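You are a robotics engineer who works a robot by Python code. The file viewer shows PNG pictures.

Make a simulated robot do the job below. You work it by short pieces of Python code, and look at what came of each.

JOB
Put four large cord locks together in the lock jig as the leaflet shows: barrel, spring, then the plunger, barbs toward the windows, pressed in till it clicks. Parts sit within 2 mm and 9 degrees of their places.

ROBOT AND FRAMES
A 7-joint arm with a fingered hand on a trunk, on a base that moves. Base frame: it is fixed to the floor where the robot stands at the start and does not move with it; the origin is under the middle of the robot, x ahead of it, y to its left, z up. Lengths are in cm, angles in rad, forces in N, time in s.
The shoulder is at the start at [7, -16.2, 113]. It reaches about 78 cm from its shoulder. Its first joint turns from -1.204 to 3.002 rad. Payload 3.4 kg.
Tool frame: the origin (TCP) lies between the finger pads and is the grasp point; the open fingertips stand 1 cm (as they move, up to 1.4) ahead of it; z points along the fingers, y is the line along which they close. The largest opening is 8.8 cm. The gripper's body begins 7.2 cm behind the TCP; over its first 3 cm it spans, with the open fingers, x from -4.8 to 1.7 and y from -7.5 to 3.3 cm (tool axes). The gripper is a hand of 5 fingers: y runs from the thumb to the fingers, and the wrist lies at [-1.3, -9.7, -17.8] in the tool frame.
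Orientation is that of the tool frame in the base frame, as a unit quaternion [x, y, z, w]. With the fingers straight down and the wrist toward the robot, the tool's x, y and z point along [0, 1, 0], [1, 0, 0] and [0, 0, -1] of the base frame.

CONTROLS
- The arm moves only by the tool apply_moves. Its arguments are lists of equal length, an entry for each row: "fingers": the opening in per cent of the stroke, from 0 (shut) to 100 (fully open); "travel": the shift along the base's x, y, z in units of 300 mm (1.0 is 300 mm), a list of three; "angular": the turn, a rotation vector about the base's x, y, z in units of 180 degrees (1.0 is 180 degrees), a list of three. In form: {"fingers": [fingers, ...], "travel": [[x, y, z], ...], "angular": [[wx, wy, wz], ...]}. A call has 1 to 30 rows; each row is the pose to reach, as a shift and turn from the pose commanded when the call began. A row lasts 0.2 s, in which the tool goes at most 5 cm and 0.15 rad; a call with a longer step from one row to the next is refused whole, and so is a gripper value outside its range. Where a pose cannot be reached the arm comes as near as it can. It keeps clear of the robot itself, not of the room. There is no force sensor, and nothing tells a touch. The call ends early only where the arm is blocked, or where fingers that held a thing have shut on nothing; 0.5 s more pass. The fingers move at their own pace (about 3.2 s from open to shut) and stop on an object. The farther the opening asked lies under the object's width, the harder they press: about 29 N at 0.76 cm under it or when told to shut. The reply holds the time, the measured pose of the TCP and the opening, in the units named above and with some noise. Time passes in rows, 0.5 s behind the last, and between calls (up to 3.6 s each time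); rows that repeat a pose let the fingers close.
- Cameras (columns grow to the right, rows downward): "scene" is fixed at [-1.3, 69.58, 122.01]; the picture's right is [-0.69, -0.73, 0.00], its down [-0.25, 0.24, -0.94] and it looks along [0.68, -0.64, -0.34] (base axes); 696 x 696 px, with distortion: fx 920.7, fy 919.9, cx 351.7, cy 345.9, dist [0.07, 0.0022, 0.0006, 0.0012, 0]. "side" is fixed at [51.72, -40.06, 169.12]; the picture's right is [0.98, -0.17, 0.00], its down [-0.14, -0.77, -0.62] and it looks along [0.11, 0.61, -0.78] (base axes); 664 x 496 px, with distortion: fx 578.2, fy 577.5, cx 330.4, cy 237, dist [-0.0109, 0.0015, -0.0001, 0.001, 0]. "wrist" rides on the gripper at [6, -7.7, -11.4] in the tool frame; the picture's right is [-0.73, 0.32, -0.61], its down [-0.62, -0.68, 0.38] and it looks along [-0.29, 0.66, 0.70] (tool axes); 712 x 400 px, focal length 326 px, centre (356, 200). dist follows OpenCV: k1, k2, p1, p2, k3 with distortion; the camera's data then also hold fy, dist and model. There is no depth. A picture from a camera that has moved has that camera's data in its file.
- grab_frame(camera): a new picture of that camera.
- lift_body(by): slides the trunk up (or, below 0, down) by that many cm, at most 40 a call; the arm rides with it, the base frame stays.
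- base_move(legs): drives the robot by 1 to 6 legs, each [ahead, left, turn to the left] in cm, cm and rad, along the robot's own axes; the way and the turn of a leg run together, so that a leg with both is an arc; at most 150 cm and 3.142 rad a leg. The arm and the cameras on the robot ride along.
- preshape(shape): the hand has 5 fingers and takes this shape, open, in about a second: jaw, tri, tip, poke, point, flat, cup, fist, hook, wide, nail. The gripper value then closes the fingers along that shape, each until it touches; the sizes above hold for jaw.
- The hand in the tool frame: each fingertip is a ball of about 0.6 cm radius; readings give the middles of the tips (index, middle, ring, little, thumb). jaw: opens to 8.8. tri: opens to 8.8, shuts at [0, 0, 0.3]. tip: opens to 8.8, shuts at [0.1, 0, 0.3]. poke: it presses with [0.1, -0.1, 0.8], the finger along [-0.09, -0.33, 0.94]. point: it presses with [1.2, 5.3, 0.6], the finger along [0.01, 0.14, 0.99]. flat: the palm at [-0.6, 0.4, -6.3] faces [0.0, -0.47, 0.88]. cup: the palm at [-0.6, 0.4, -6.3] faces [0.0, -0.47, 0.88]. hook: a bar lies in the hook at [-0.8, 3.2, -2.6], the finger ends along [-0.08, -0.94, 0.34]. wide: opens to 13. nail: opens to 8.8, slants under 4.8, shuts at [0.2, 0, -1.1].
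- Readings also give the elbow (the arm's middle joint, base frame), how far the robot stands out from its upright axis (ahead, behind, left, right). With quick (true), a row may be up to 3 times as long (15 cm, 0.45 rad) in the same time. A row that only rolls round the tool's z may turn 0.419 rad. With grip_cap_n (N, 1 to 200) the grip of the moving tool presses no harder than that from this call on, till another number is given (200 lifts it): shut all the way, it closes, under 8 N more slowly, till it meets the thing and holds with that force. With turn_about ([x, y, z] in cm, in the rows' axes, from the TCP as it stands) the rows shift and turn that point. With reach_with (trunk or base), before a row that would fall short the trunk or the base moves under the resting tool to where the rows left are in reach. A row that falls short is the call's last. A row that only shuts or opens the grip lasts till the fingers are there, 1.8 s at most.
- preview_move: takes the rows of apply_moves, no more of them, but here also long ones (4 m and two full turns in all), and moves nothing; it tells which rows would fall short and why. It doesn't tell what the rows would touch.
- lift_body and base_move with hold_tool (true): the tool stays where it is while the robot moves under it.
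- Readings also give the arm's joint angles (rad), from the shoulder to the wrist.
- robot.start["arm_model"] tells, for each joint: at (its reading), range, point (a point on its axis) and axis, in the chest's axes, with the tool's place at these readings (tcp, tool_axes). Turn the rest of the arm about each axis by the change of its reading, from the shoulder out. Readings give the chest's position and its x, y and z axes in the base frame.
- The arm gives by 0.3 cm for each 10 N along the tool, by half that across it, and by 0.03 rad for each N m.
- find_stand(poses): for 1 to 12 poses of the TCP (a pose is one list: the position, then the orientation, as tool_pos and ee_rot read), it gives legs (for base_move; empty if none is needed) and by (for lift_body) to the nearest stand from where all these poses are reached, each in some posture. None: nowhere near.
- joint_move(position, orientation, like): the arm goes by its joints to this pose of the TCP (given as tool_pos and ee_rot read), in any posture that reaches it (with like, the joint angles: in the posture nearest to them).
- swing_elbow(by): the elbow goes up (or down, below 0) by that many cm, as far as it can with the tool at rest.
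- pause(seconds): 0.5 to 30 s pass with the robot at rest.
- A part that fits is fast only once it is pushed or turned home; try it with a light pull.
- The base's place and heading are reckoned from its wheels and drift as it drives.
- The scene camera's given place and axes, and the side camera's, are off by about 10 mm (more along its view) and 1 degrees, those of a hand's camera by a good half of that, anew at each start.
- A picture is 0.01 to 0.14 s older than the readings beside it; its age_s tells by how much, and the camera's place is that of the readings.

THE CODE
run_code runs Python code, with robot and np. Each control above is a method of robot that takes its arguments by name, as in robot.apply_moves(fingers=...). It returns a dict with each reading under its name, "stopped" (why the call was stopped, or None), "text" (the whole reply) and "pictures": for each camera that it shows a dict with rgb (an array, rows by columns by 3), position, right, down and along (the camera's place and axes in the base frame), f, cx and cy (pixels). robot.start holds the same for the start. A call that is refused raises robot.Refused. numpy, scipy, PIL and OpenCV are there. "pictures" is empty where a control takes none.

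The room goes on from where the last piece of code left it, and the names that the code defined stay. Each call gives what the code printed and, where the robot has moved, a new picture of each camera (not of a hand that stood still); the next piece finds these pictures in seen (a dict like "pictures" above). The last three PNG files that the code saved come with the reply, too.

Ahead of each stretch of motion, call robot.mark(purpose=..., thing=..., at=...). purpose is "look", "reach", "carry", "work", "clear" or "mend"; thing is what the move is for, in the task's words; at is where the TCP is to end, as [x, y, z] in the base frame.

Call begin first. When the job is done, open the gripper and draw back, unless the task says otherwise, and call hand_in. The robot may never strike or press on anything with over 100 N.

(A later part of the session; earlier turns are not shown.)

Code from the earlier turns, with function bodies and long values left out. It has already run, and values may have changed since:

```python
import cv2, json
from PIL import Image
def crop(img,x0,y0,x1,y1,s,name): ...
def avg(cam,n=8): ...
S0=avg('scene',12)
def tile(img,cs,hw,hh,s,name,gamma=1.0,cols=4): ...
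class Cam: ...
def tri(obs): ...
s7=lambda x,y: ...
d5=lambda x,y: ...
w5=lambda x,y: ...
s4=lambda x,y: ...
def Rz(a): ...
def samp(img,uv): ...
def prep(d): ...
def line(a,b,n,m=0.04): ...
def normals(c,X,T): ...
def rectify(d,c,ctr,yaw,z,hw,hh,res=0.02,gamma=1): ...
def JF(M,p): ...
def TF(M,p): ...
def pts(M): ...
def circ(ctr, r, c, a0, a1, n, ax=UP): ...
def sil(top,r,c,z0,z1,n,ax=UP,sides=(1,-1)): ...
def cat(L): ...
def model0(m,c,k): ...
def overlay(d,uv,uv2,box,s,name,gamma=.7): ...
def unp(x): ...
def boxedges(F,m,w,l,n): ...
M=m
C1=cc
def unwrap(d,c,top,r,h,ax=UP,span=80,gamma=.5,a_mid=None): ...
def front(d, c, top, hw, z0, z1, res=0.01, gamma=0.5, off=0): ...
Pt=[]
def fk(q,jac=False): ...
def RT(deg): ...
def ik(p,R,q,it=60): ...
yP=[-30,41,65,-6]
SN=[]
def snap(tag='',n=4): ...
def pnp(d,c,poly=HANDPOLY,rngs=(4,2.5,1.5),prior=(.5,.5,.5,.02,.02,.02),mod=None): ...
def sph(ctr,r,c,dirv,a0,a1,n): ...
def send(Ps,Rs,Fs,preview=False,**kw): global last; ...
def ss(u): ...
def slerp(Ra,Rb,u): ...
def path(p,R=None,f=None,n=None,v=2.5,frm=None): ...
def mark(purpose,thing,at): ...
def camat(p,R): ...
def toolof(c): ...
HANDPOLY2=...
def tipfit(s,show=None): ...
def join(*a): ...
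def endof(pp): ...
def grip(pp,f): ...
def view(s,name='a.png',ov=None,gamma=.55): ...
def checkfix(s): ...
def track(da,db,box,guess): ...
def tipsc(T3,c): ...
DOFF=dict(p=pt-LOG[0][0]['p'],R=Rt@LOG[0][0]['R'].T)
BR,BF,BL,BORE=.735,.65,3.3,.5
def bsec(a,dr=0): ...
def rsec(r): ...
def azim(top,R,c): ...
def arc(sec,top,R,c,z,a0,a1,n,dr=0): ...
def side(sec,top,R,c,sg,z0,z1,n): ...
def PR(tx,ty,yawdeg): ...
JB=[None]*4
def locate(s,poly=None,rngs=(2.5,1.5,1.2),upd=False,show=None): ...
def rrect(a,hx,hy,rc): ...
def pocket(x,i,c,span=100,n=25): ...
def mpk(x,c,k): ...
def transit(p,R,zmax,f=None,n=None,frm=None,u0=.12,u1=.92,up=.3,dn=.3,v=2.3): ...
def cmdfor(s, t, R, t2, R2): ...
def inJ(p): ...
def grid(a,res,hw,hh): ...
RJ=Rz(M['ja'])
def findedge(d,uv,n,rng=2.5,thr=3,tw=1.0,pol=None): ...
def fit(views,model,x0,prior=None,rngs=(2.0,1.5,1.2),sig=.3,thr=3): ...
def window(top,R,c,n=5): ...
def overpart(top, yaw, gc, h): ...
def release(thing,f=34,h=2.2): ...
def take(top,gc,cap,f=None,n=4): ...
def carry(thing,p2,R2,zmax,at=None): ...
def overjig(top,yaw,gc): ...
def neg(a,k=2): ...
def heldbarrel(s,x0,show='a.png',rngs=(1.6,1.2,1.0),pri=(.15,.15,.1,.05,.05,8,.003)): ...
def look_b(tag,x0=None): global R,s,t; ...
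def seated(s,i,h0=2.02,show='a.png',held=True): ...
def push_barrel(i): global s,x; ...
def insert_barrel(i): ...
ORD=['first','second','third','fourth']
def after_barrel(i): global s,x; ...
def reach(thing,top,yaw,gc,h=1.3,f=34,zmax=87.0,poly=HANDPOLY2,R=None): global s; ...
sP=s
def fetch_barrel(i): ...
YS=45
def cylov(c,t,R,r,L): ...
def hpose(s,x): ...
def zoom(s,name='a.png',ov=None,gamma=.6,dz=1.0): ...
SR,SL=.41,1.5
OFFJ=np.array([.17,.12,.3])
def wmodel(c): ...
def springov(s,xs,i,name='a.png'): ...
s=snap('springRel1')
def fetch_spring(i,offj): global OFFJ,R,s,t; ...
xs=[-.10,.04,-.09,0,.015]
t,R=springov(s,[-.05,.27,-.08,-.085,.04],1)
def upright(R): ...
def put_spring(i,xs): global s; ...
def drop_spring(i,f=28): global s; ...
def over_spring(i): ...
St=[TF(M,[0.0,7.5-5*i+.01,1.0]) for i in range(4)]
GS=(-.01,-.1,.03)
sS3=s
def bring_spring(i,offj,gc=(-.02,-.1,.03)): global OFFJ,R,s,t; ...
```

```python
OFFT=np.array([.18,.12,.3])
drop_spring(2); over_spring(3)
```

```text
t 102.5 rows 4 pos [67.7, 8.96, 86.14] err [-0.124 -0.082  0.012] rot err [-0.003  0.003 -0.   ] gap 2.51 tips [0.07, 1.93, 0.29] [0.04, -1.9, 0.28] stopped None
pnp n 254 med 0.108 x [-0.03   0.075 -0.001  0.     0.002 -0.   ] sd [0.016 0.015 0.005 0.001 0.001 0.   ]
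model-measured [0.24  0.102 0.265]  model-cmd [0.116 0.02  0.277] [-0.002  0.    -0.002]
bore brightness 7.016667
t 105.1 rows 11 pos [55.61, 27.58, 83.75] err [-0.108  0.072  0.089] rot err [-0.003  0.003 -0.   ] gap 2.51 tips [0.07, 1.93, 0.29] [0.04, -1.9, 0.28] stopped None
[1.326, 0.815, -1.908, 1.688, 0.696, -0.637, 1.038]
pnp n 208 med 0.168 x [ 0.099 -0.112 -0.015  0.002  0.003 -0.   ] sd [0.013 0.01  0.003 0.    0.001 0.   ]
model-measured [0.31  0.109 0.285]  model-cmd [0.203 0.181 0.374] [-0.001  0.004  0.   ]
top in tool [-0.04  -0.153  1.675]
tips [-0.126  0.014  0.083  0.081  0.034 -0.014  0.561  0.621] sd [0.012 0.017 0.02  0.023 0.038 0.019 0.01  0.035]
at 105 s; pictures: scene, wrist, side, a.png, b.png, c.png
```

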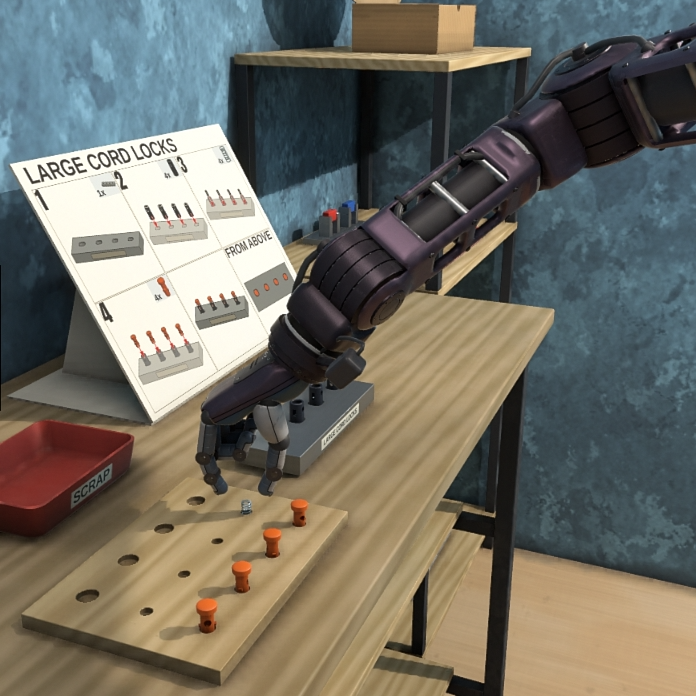

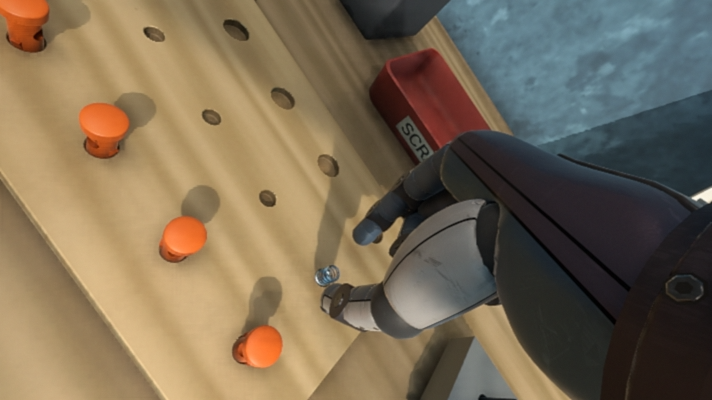

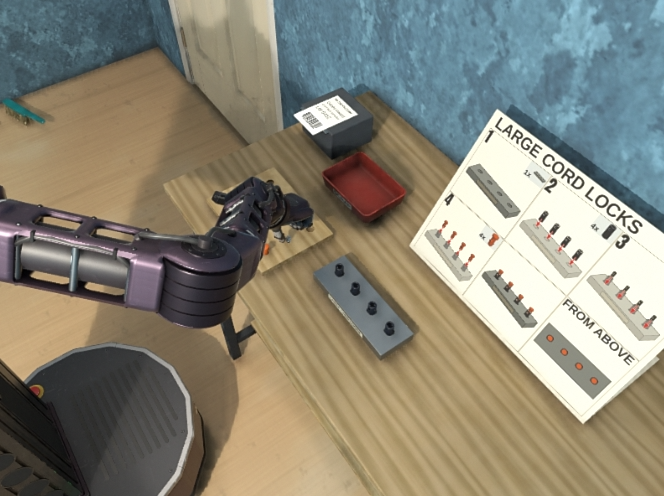

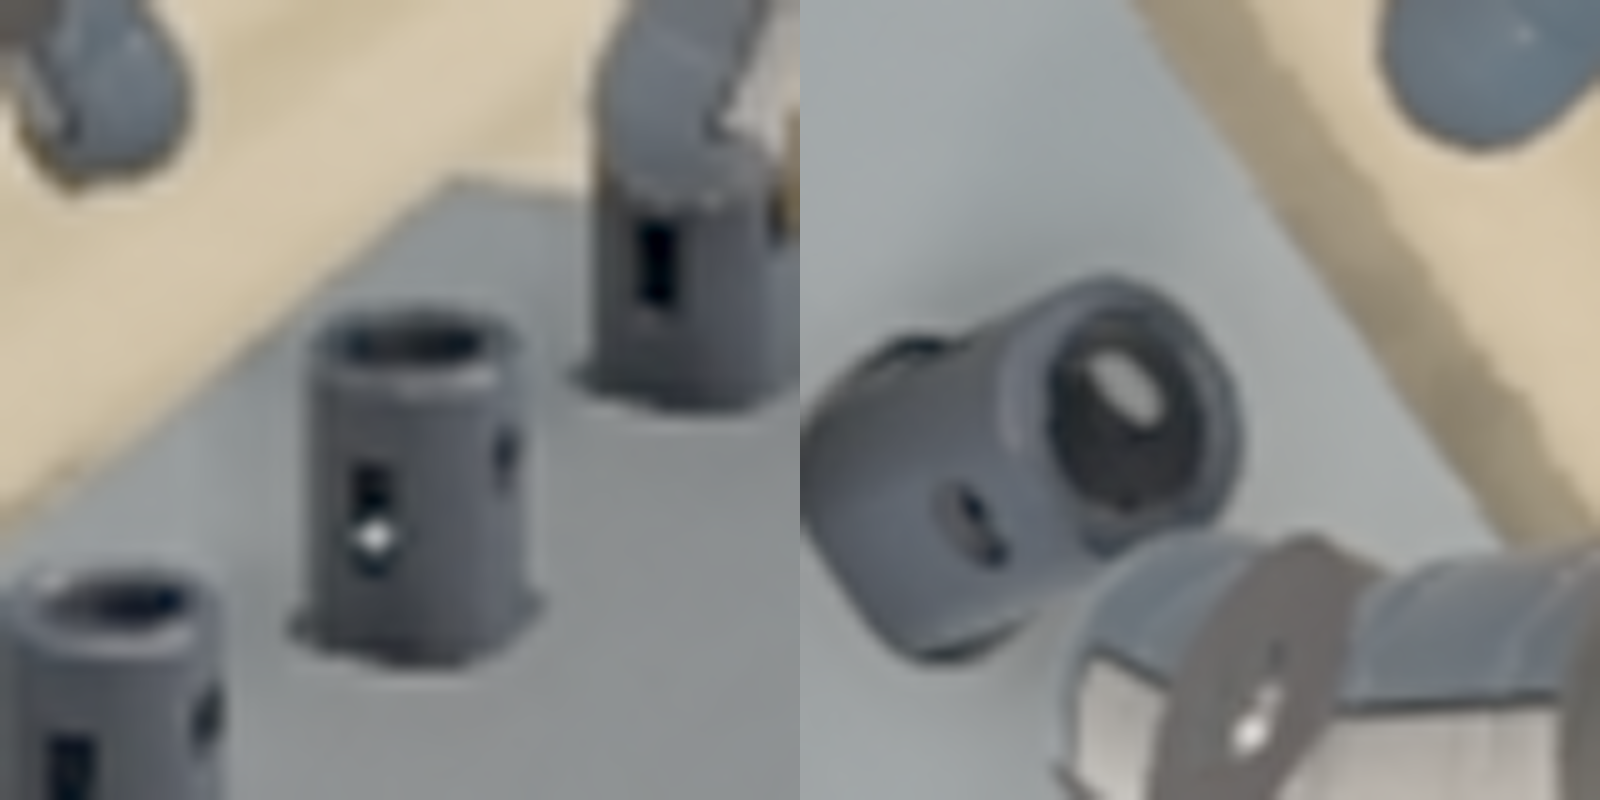

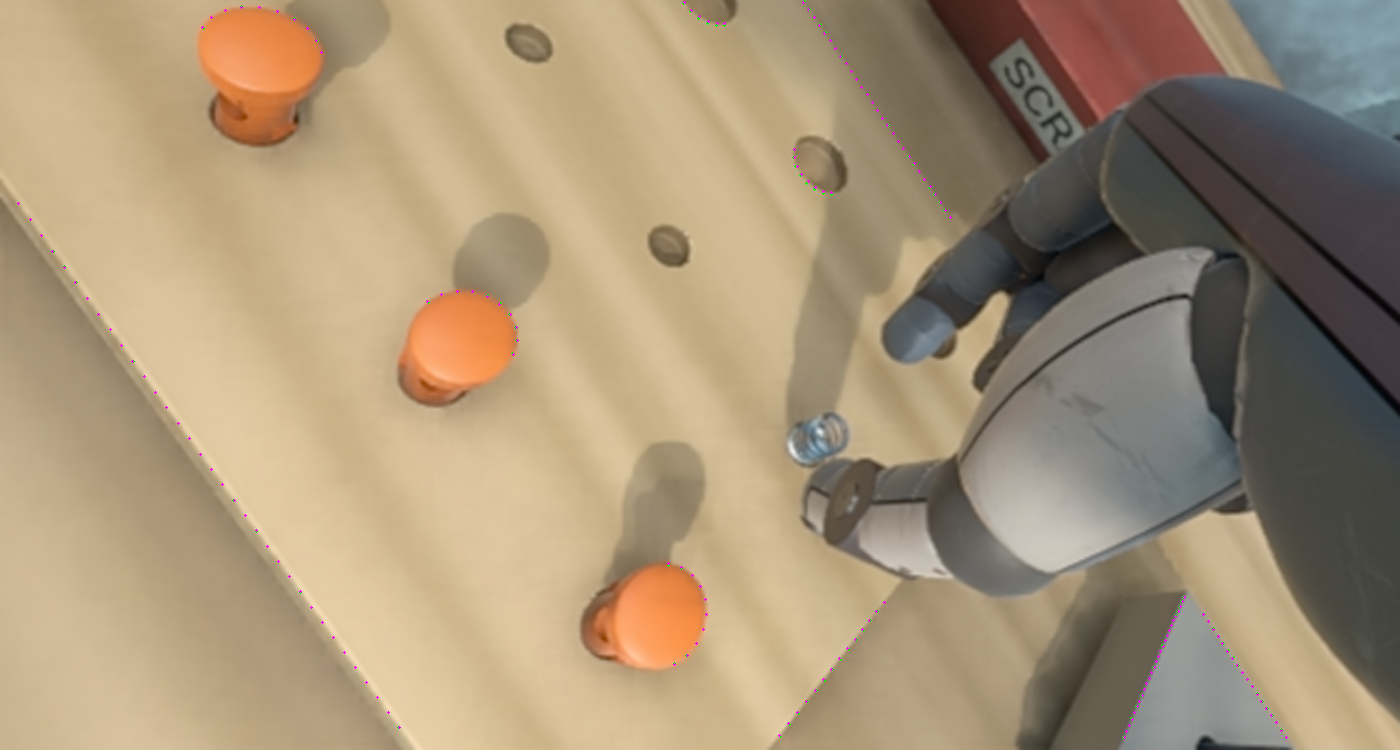

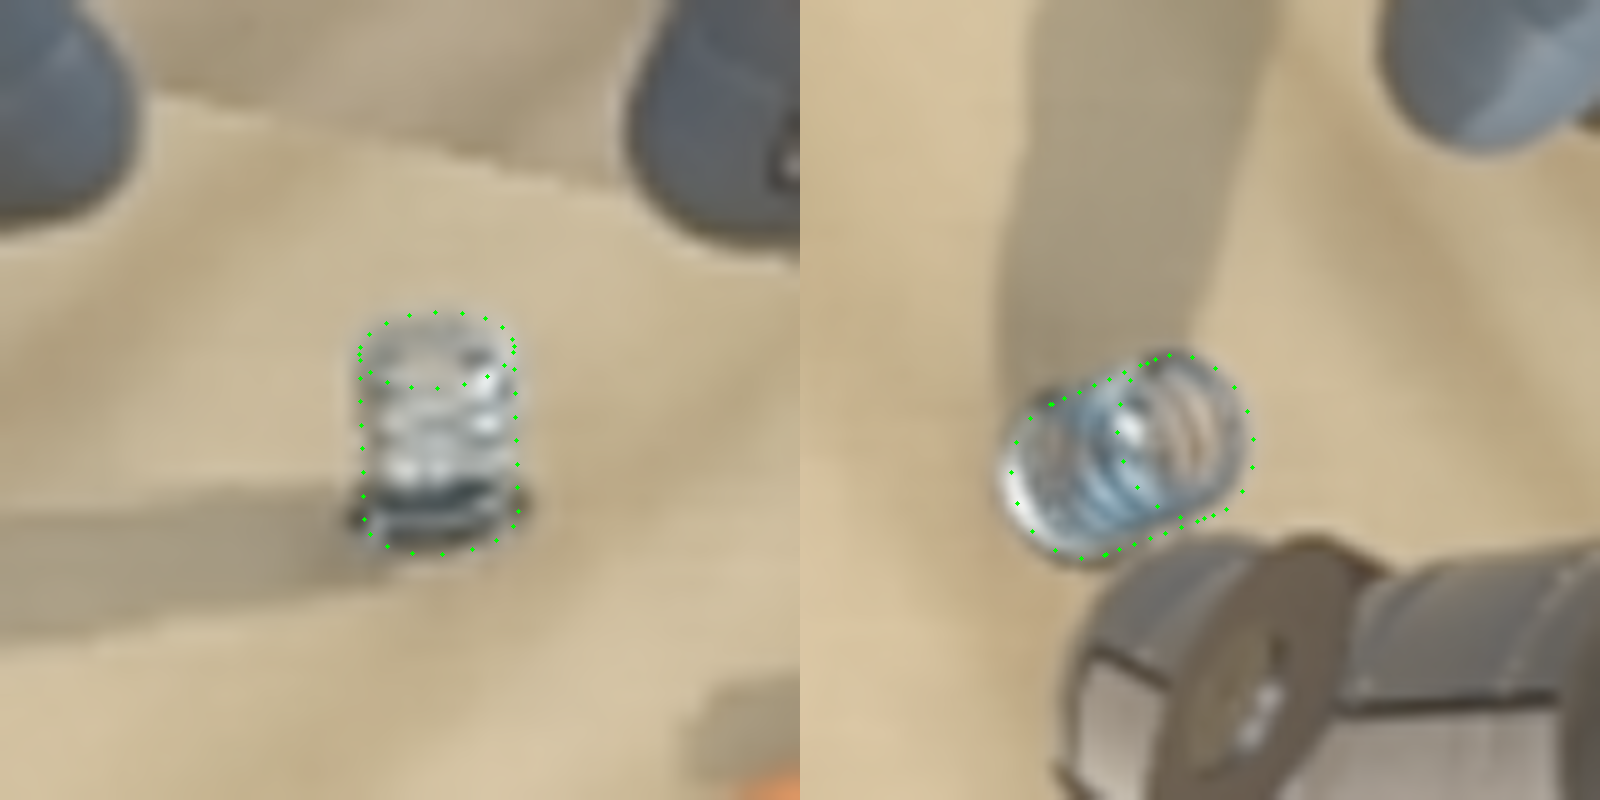

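```python
sS4=s
bring_spring(3,[.12,.1,.3],(-.03,-.11,.03))
```

```text
t 107.7 rows 5 pos [55.56, 27.51, 82.14] err [-0.128  0.041  0.124] rot err [-0.001  0.003 -0.   ] gap 0.16 tips [0.08, 0.79, 0.35] [0.04, -0.93, 0.29] stopped None
t 111.7 rows 18 pos [69.57, 4.61, 86.12] err [-0.198 -0.122  0.042] rot err [-0.     0.004 -0.   ] gap 0.0 tips [0.08, 0.79, 0.35] [0.04, -0.85, 0.28] stopped None
pnp n 238 med 0.09 x [ 0.028 -0.037 -0.067  0.003  0.     0.001] sd [0.017 0.023 0.01  0.001 0.001 0.   ]
model-measured [0.286 0.186 0.323]  model-cmd [0.088 0.064 0.365] [-0.003  0.001 -0.001]
top-bore [-0.029 -0.003  1.945] bottom-bore [-0.053 -0.014  0.445]
at 112 s; pictures: scene, wrist, side, a.png, b.png
```

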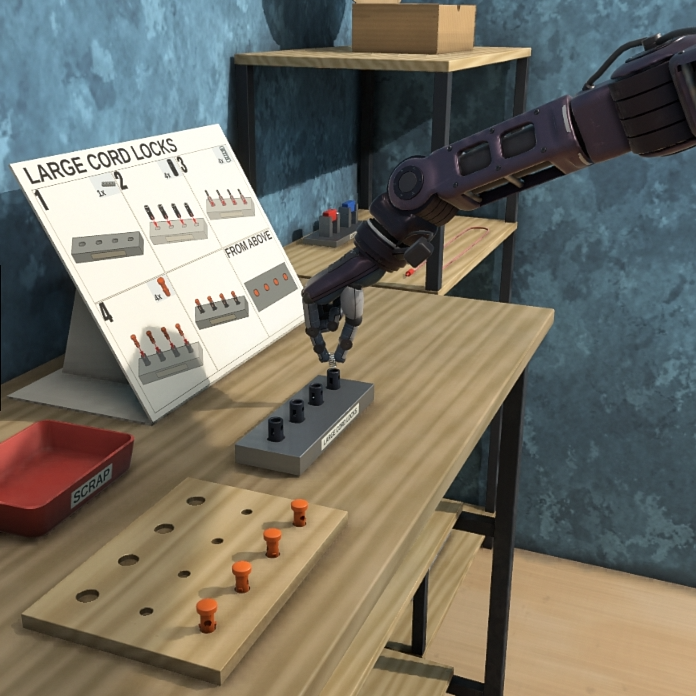

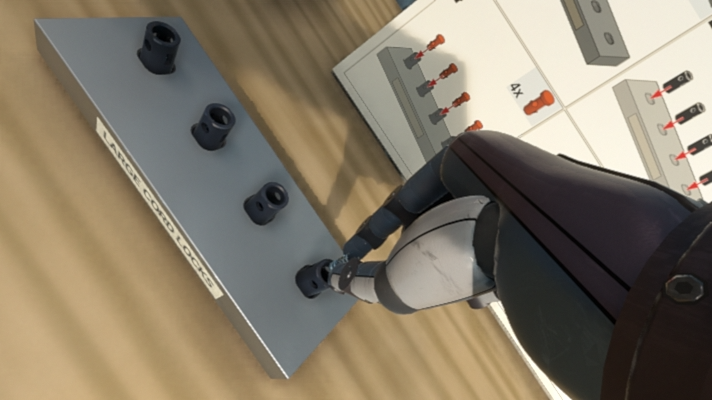

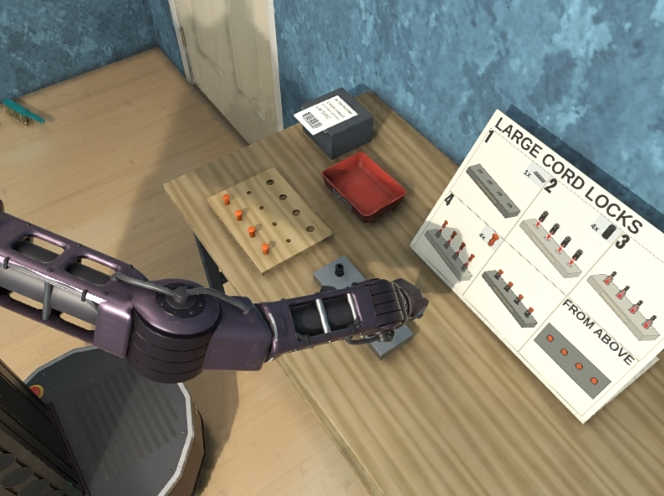

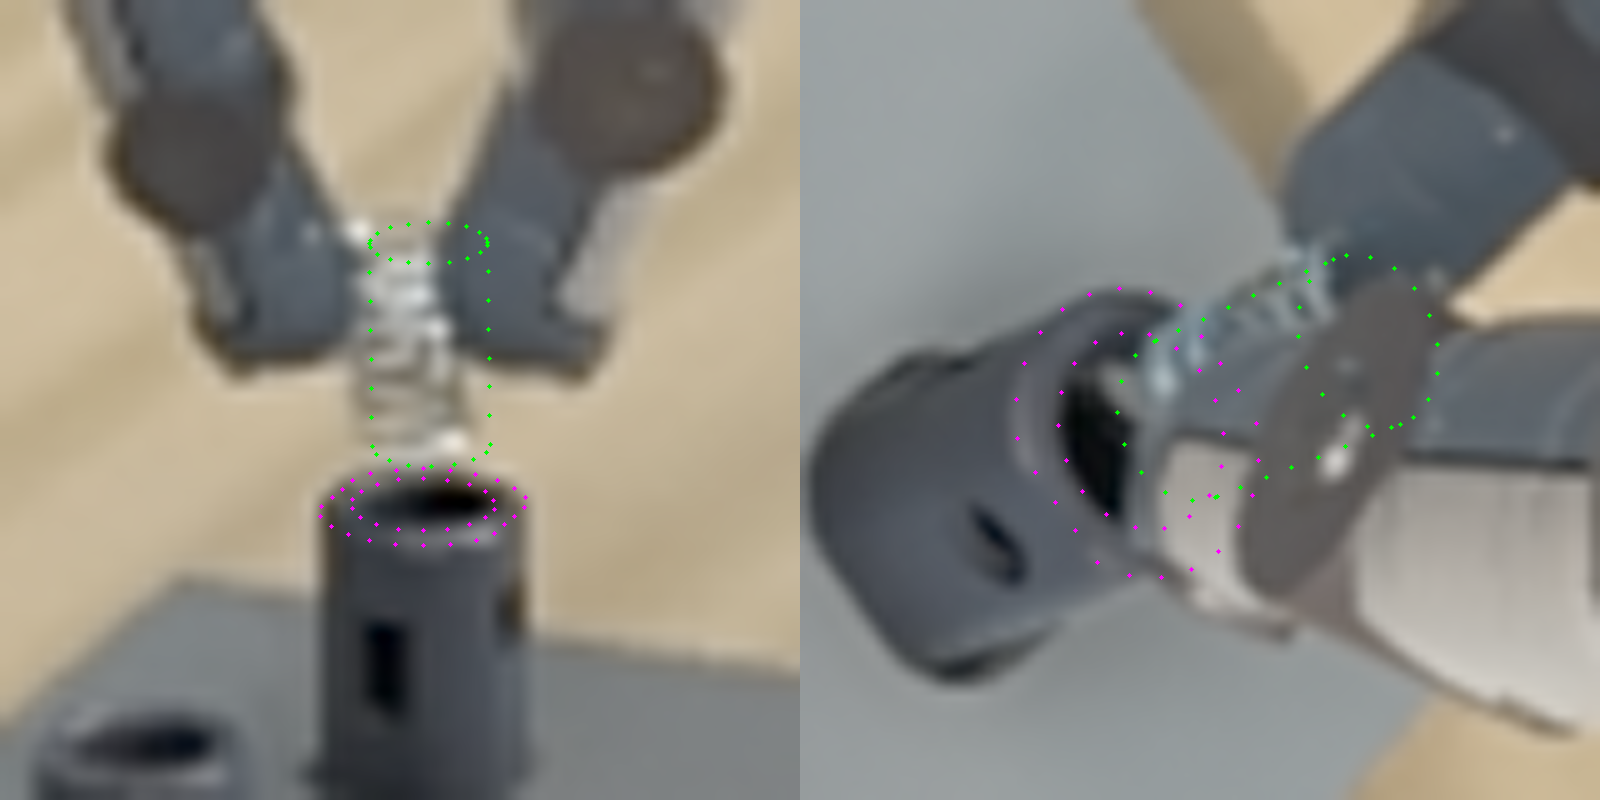

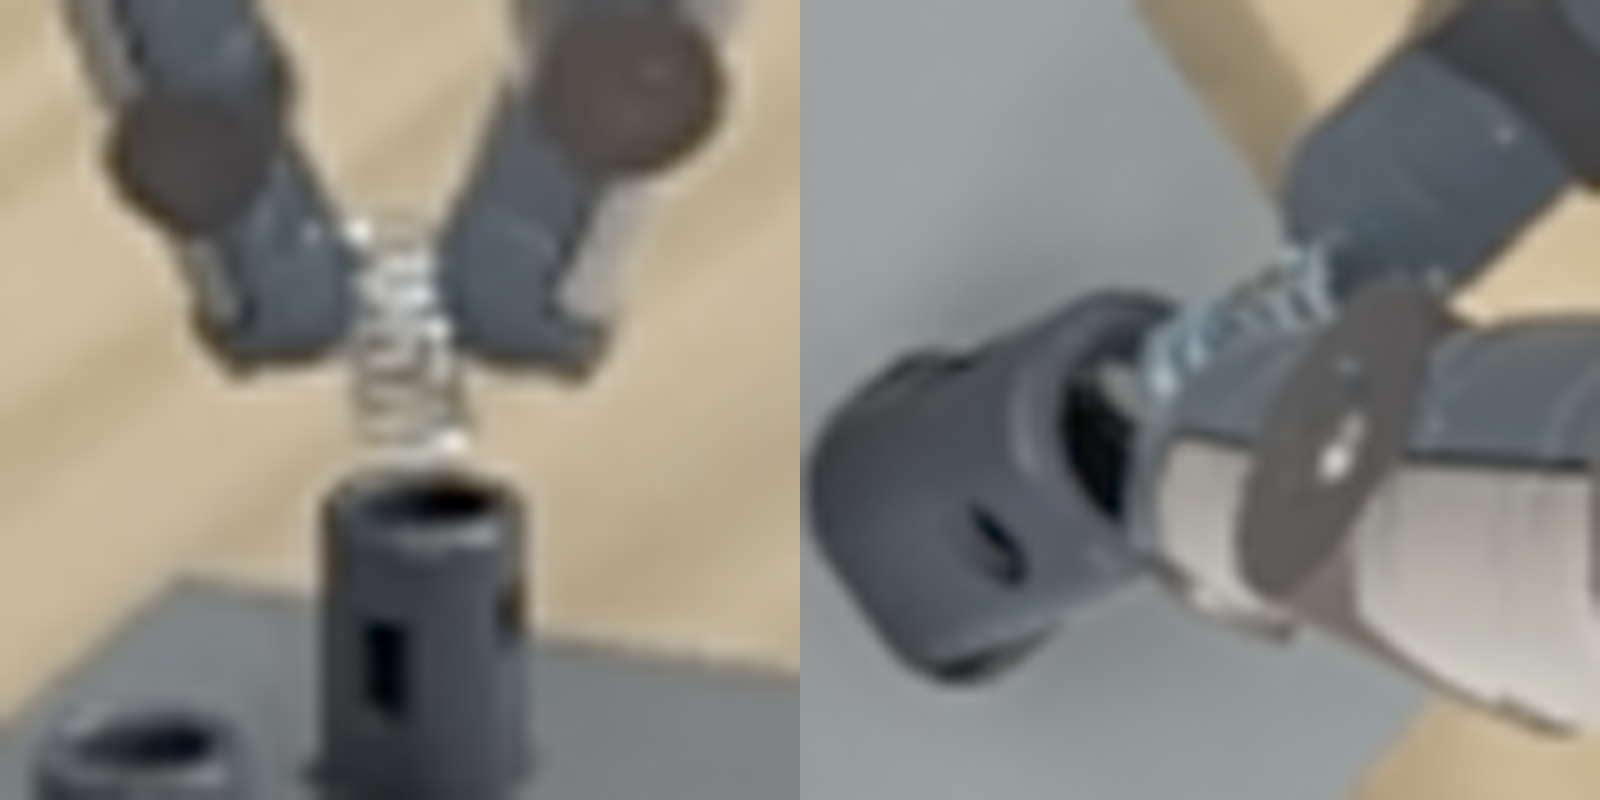

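```python
t,R=springov(s,[.07,.0,-.06,-.01,.035],3)
```

```text
top-bore [0.145 0.019 1.975] bottom-bore [ 0.098 -0.017  0.476]
at 112 s; pictures: a.png
```

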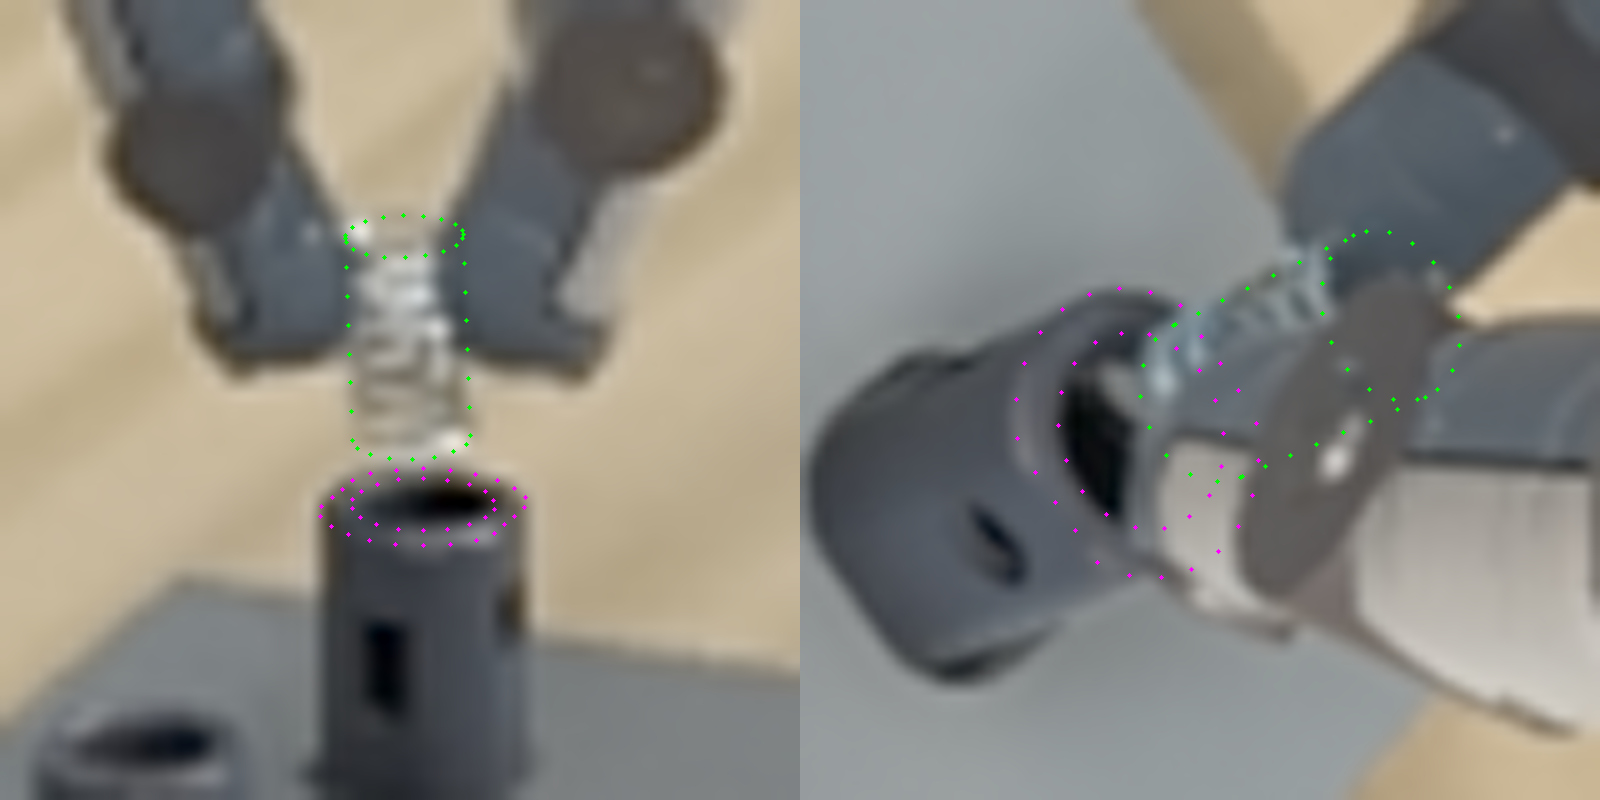

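```python
put_spring(3,[.07,.01,-.06,-.01,.033])
```

```text
t 112.7 rows 4 pos [69.52, 4.73, 85.07] err [-0.152  0.042  0.038] rot err [-0.     0.004 -0.   ] gap 0.0 tips [0.08, 0.79, 0.35] [0.04, -0.85, 0.28] stopped None
pnp n 201 med 0.084 x [ 0.095  0.002 -0.039  0.     0.001 -0.   ] sd [0.024 0.021 0.009 0.001 0.001 0.001]
model-measured [ 0.274 -0.016  0.402]  model-cmd [0.122 0.027 0.44 ] [-0.003  0.002 -0.001]
top-bore [ 0.051 -0.02   1.004] bottom-bore [ 0.006 -0.054 -0.495]
at 113 s; pictures: scene, wrist, side, a.png
```

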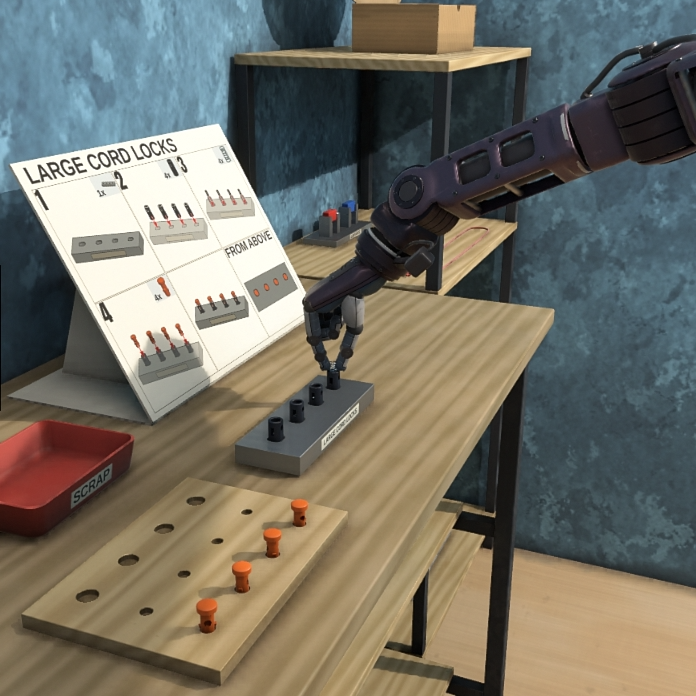

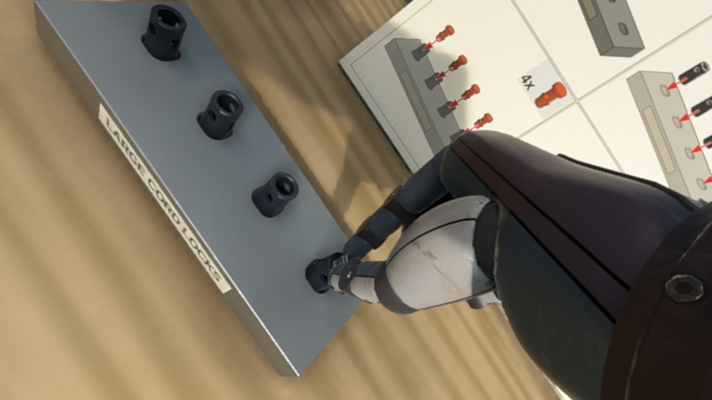

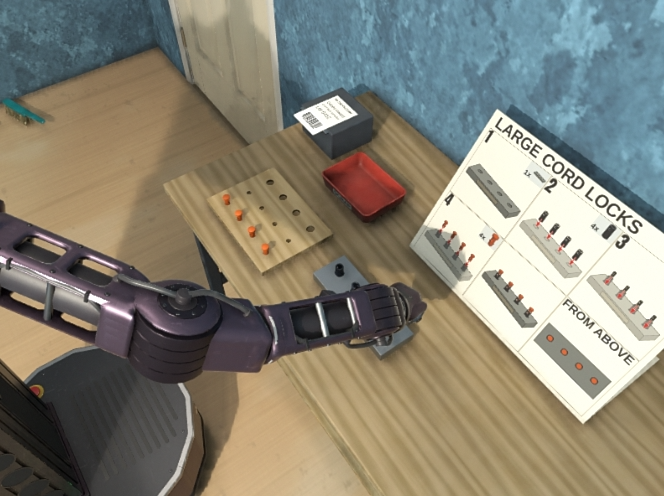

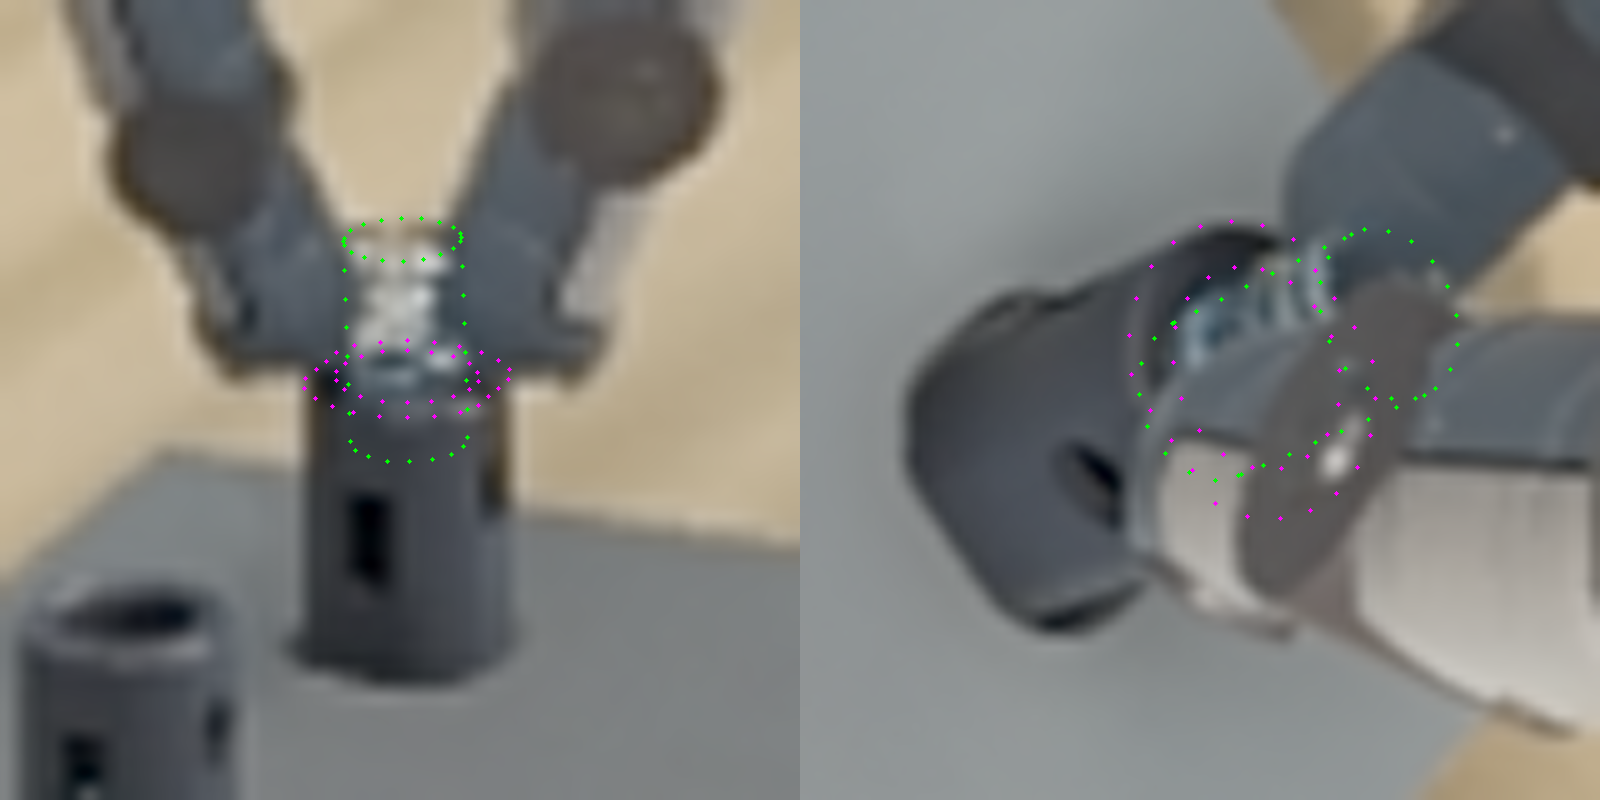

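```python
drop_spring(3,36)
JX=[None]*4
def measure_barrel(i,snaps):
    def mb(x,c,k):
        t,R=JF(M,x[:3]),RJ@PR(*x[3:6])
        L=[neg(side(bsec,t,R,c,-1,.2,1.6,9),-2),neg(side(bsec,t,R,c,1,.2,1.6,9),-2),neg(arc(bsec,t,R,c,.02,120,240,9,.015),-2)]
        if k=='S': L+=[window(t,R,c)]
        else:
            L+=[neg(arc(rsec(BORE),t,R,c,0.02,-80,80,10),-2)]
            ph=np.radians(np.r_[np.linspace(-30,210,12)])[:,None]
            L+=[(t+np.c_[-BF+0*ph,.23*np.cos(ph),-.62+.23*np.sin(ph)]@R.T,np.c_[0*ph,-np.sin(ph),np.cos(ph)]@R.T)]
        return cat(L)
    V=[(snaps[-1]['S'],C1['S'],'S')]+[(q['W'],q['c'],'W') for q in snaps]
    x,sd,E=fit(V,mb,np.r_[inJ(JB[i]),0,0,2],[.1,.1,.1,.02,.02,6],rngs=(1.6,1.2,1.),thr=2); print('barrel',i+1,x,sd); JB[i]=JF(M,x[:3]); JX[i]=x
for i in range(4): measure_barrel(i,SN[-3:] if i<3 else SN[-1:])
PRS,PRH,PZH,PZB,PL=.46,.23,1.27,1.62,2.5
def phole(t,R,c,a0=0,a1=330,n=12,sg=None):
    sg=sg or np.sign((R.T@(c.p-t))[0]); ph=np.radians(np.linspace(a0,a1,n)); f=lambda ph: np.c_[sg*np.sqrt(PRS**2-(PRH*np.cos(ph))**2),sg*PRH*np.cos(ph),-PZH+PRH*np.sin(ph)]
    T=f(ph+.01)-f(ph); return t+f(ph)@R.T,(T/np.linalg.norm(T,axis=1,keepdims=True))@R.T
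def pbarb(t,R,sg):
    P=[[a,sg*b,-z] for a in(-.13,.13) for b,z in((.44,PZB),(.57,PZB),(.51,PZB+.17),(.45,PZB+.34))]+[[0,sg*.57,-PZB]]
    return t+np.array(P)@R.T
def pov(t,R,c):
    v=R.T@(c.p-t); v/=np.linalg.norm(v[:2]); L=[phole(t,R,c)[0],arc(rsec(.69),t,R,c,.04,90,270,9)[0],arc(rsec(.69),t,R,c,.4,-90,90,9)[0]]+[pbarb(t,R,sg) for sg in(1,-1) if sg*v[1]>-.4]
    return c.proj(np.vstack(L))
def ptiles(rows,name,ys):
    out=[]
    for d,c in rows:
        T=[]
        for i in range(4):
            ctr=Pt[i]-[0,0,1.0]; u=c.proj(ctr).astype(int); h=int(np.clip(1.35*c.fx/((ctr-c.p)@c.R[2]),10,45)); H,W=d['rgb'].shape[:2]; u=np.clip(u,h,[W-h,H-h])
            sc=int(np.ceil(380/(2*h))); a=overlay(d,pov(Pt[i],Rz(np.radians(ys[i])),c),None,(u[0]-h,u[1]-h,u[0]+h,u[1]+h),sc,None,.75); T.append(cv2.resize(a,(380,380),interpolation=cv2.INTER_AREA))
        out.append(np.hstack(T))
    Image.fromarray(np.vstack(out)).save(name)
ptiles([(S0,C1['S']),(sP['W'],sP['c']),(sS3['W'],sS3['c']),(sS4['W'],sS4['c'])],'b.png',yP)
```

```text
t 114.8 rows 4 pos [69.48, 4.67, 86.02] err [-0.192 -0.018 -0.012] rot err [-0.     0.004 -0.   ] gap 3.24 tips [-0.02, 2.25, 0.28] [-0.01, -2.32, 0.34] stopped None
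pnp n 258 med 0.105 x [-0.127 -0.048  0.07   0.002  0.     0.   ] sd [0.017 0.023 0.009 0.001 0.001 0.   ]
model-measured [0.264 0.117 0.338]  model-cmd [0.072 0.099 0.326] [-0.004  0.002 -0.002]
bore brightness 5.233333
barrel 1 [ 0.387  7.237  2.036  0.003 -0.009 -1.739] [0.005 0.007 0.007 0.005 0.005 0.609]
barrel 2 [ 0.388  2.405  2.037  0.007 -0.003  2.967] [0.007 0.006 0.01  0.006 0.006 0.608]
barrel 3 [ 0.382 -2.38   2.08   0.004 -0.028  3.471] [0.01  0.004 0.014 0.006 0.009 0.817]
barrel 4 [ 0.39  -7.146  2.073  0.018 -0.002  5.65 ] [0.01  0.007 0.013 0.009 0.009 0.803]
at 115 s; pictures: scene, wrist, side, a.png, b.png
```

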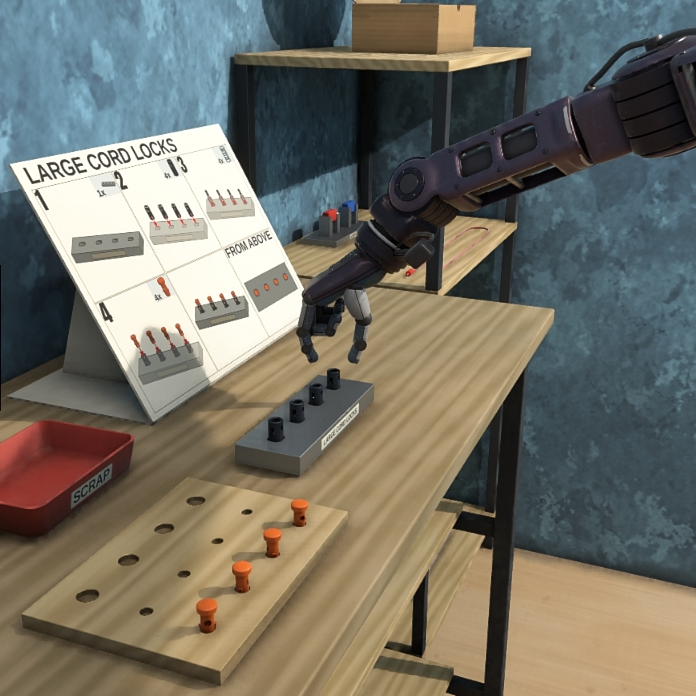

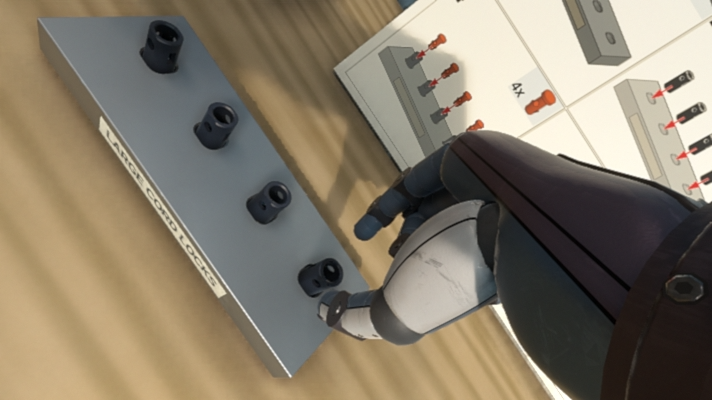

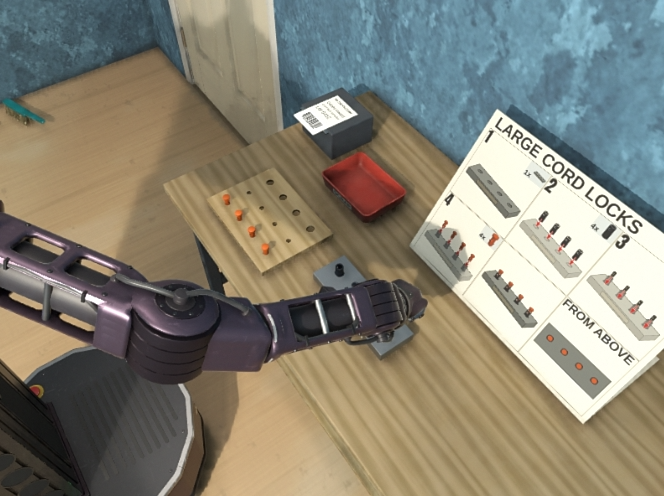

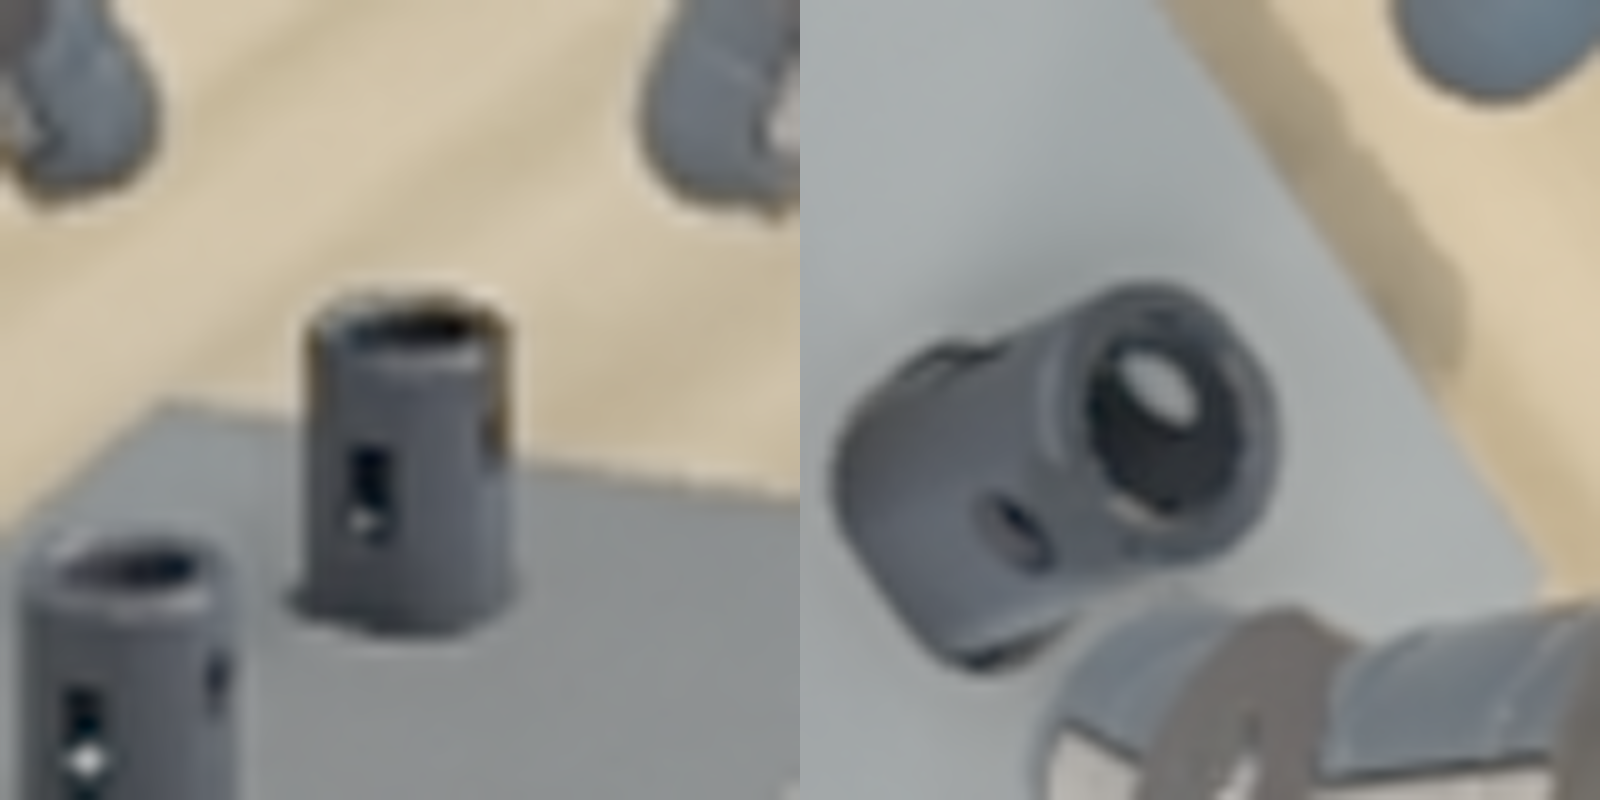

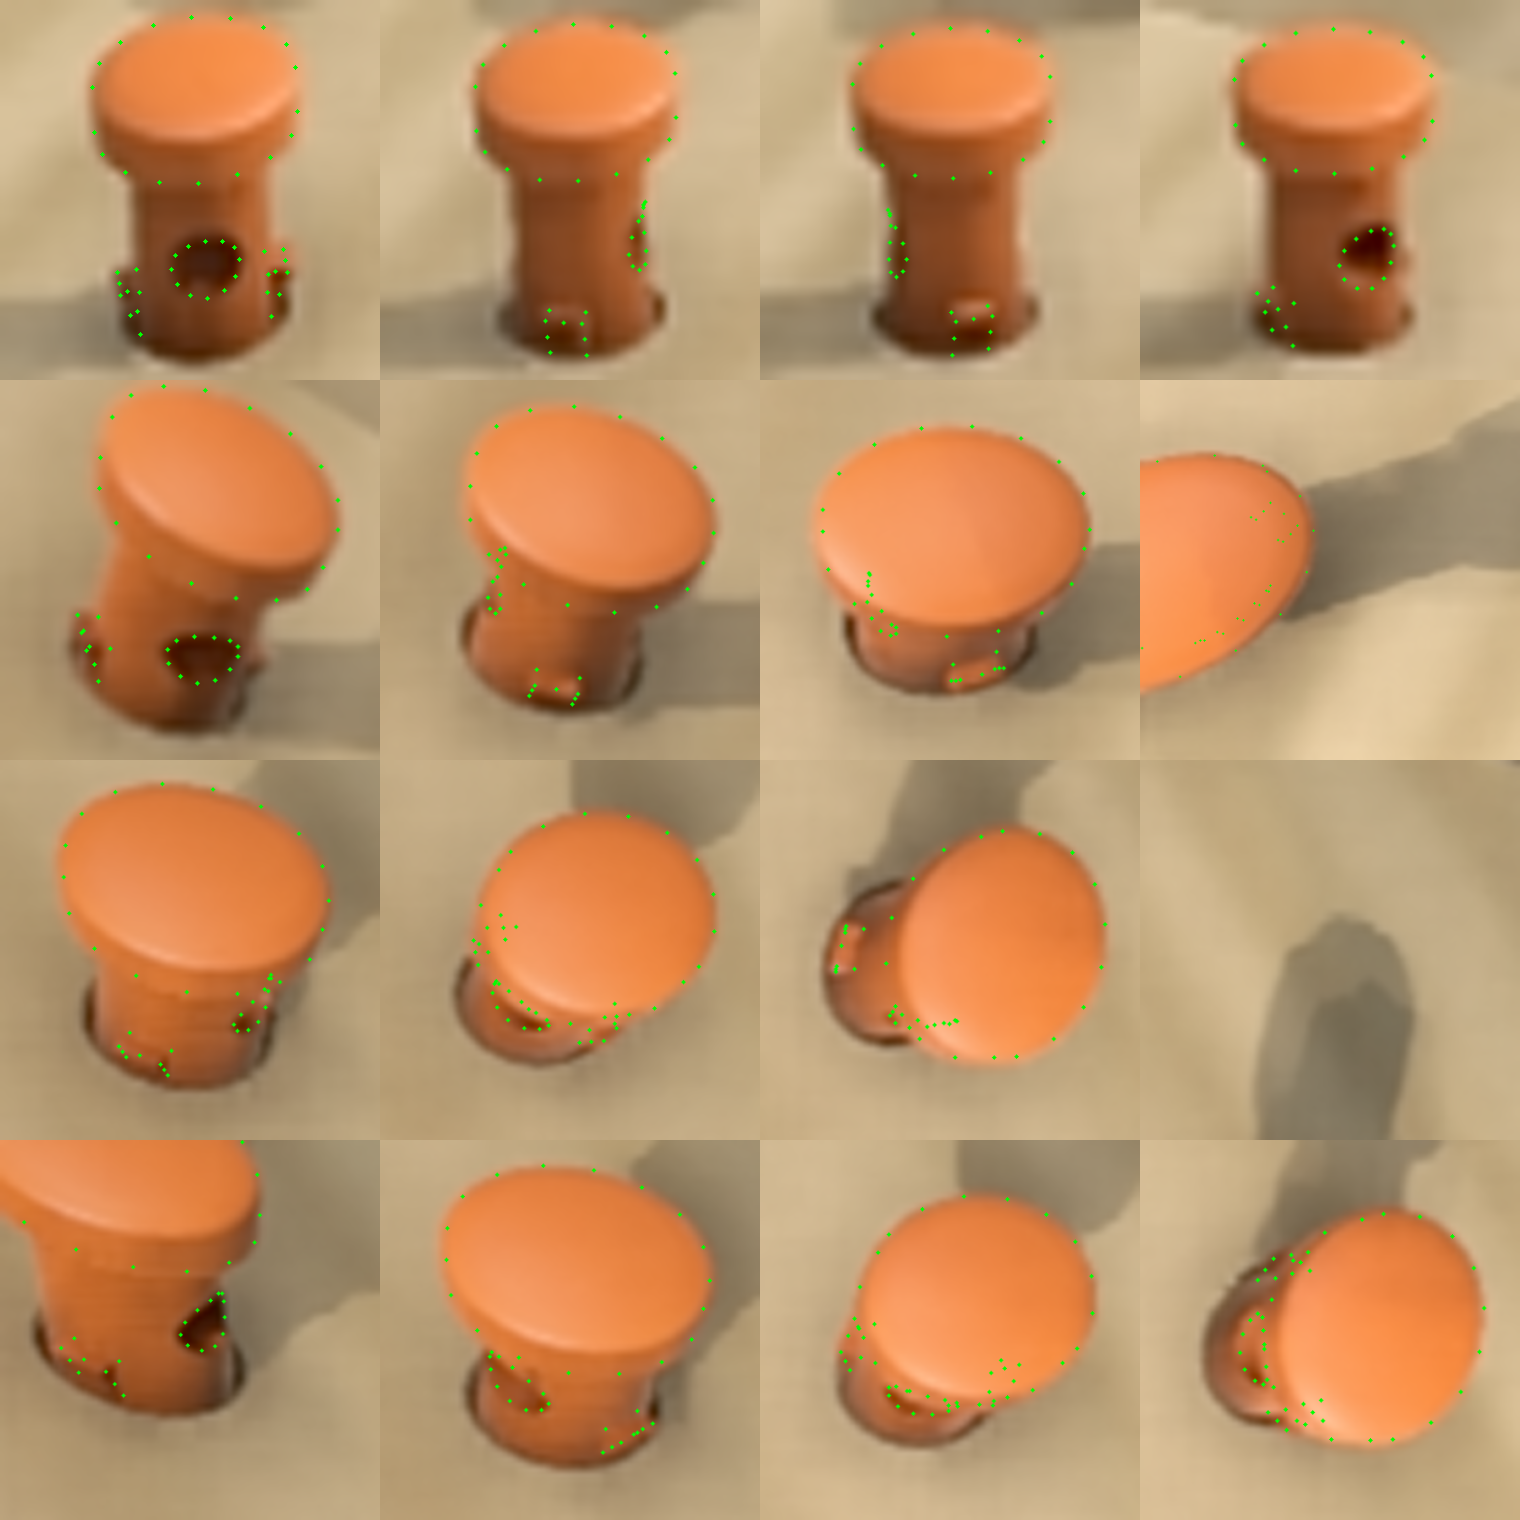

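```python
yP=[-31,41,65,-6]; REL=15; PZB=1.60; PZH=1.25
for i in (2,3): JB[i][2]=M['jz']+2.04
OFFT=np.array([.3,.2,.33]); GP=(.03,-.13,.10)
reach('first plunger',Pt[0],yP[0]+REL,GP,h=1.5,f=36,zmax=86.4)
zoom(s,'a.png',[(pov(Pt[0],Rz(np.radians(yP[0])),c),None) for c in (C1['S'],s['c'])],dz=2.3,gamma=.75)
```

```text
t 119.3 rows 20 pos [44.73, 38.91, 84.67] err [-0.128  0.044  0.153] rot err [0.003 0.002 0.003] gap 3.24 tips [-0.02, 2.25, 0.28] [-0.01, -2.32, 0.34] stopped None
[1.595, 0.031, -2.276, 1.644, 1.079, -1.365, 2.543]
pnp n 189 med 0.09 x [ 0.039 -0.005 -0.073 -0.003  0.007 -0.003] sd [0.02  0.05  0.019 0.002 0.001 0.001]
model-measured [0.428 0.267 0.198]  model-cmd [0.3   0.312 0.35 ] [ 0.008 -0.001  0.003]
top in tool [-0.088 -0.097  1.52 ]
at 119 s; pictures: scene, wrist, side, b.png, a.png
```

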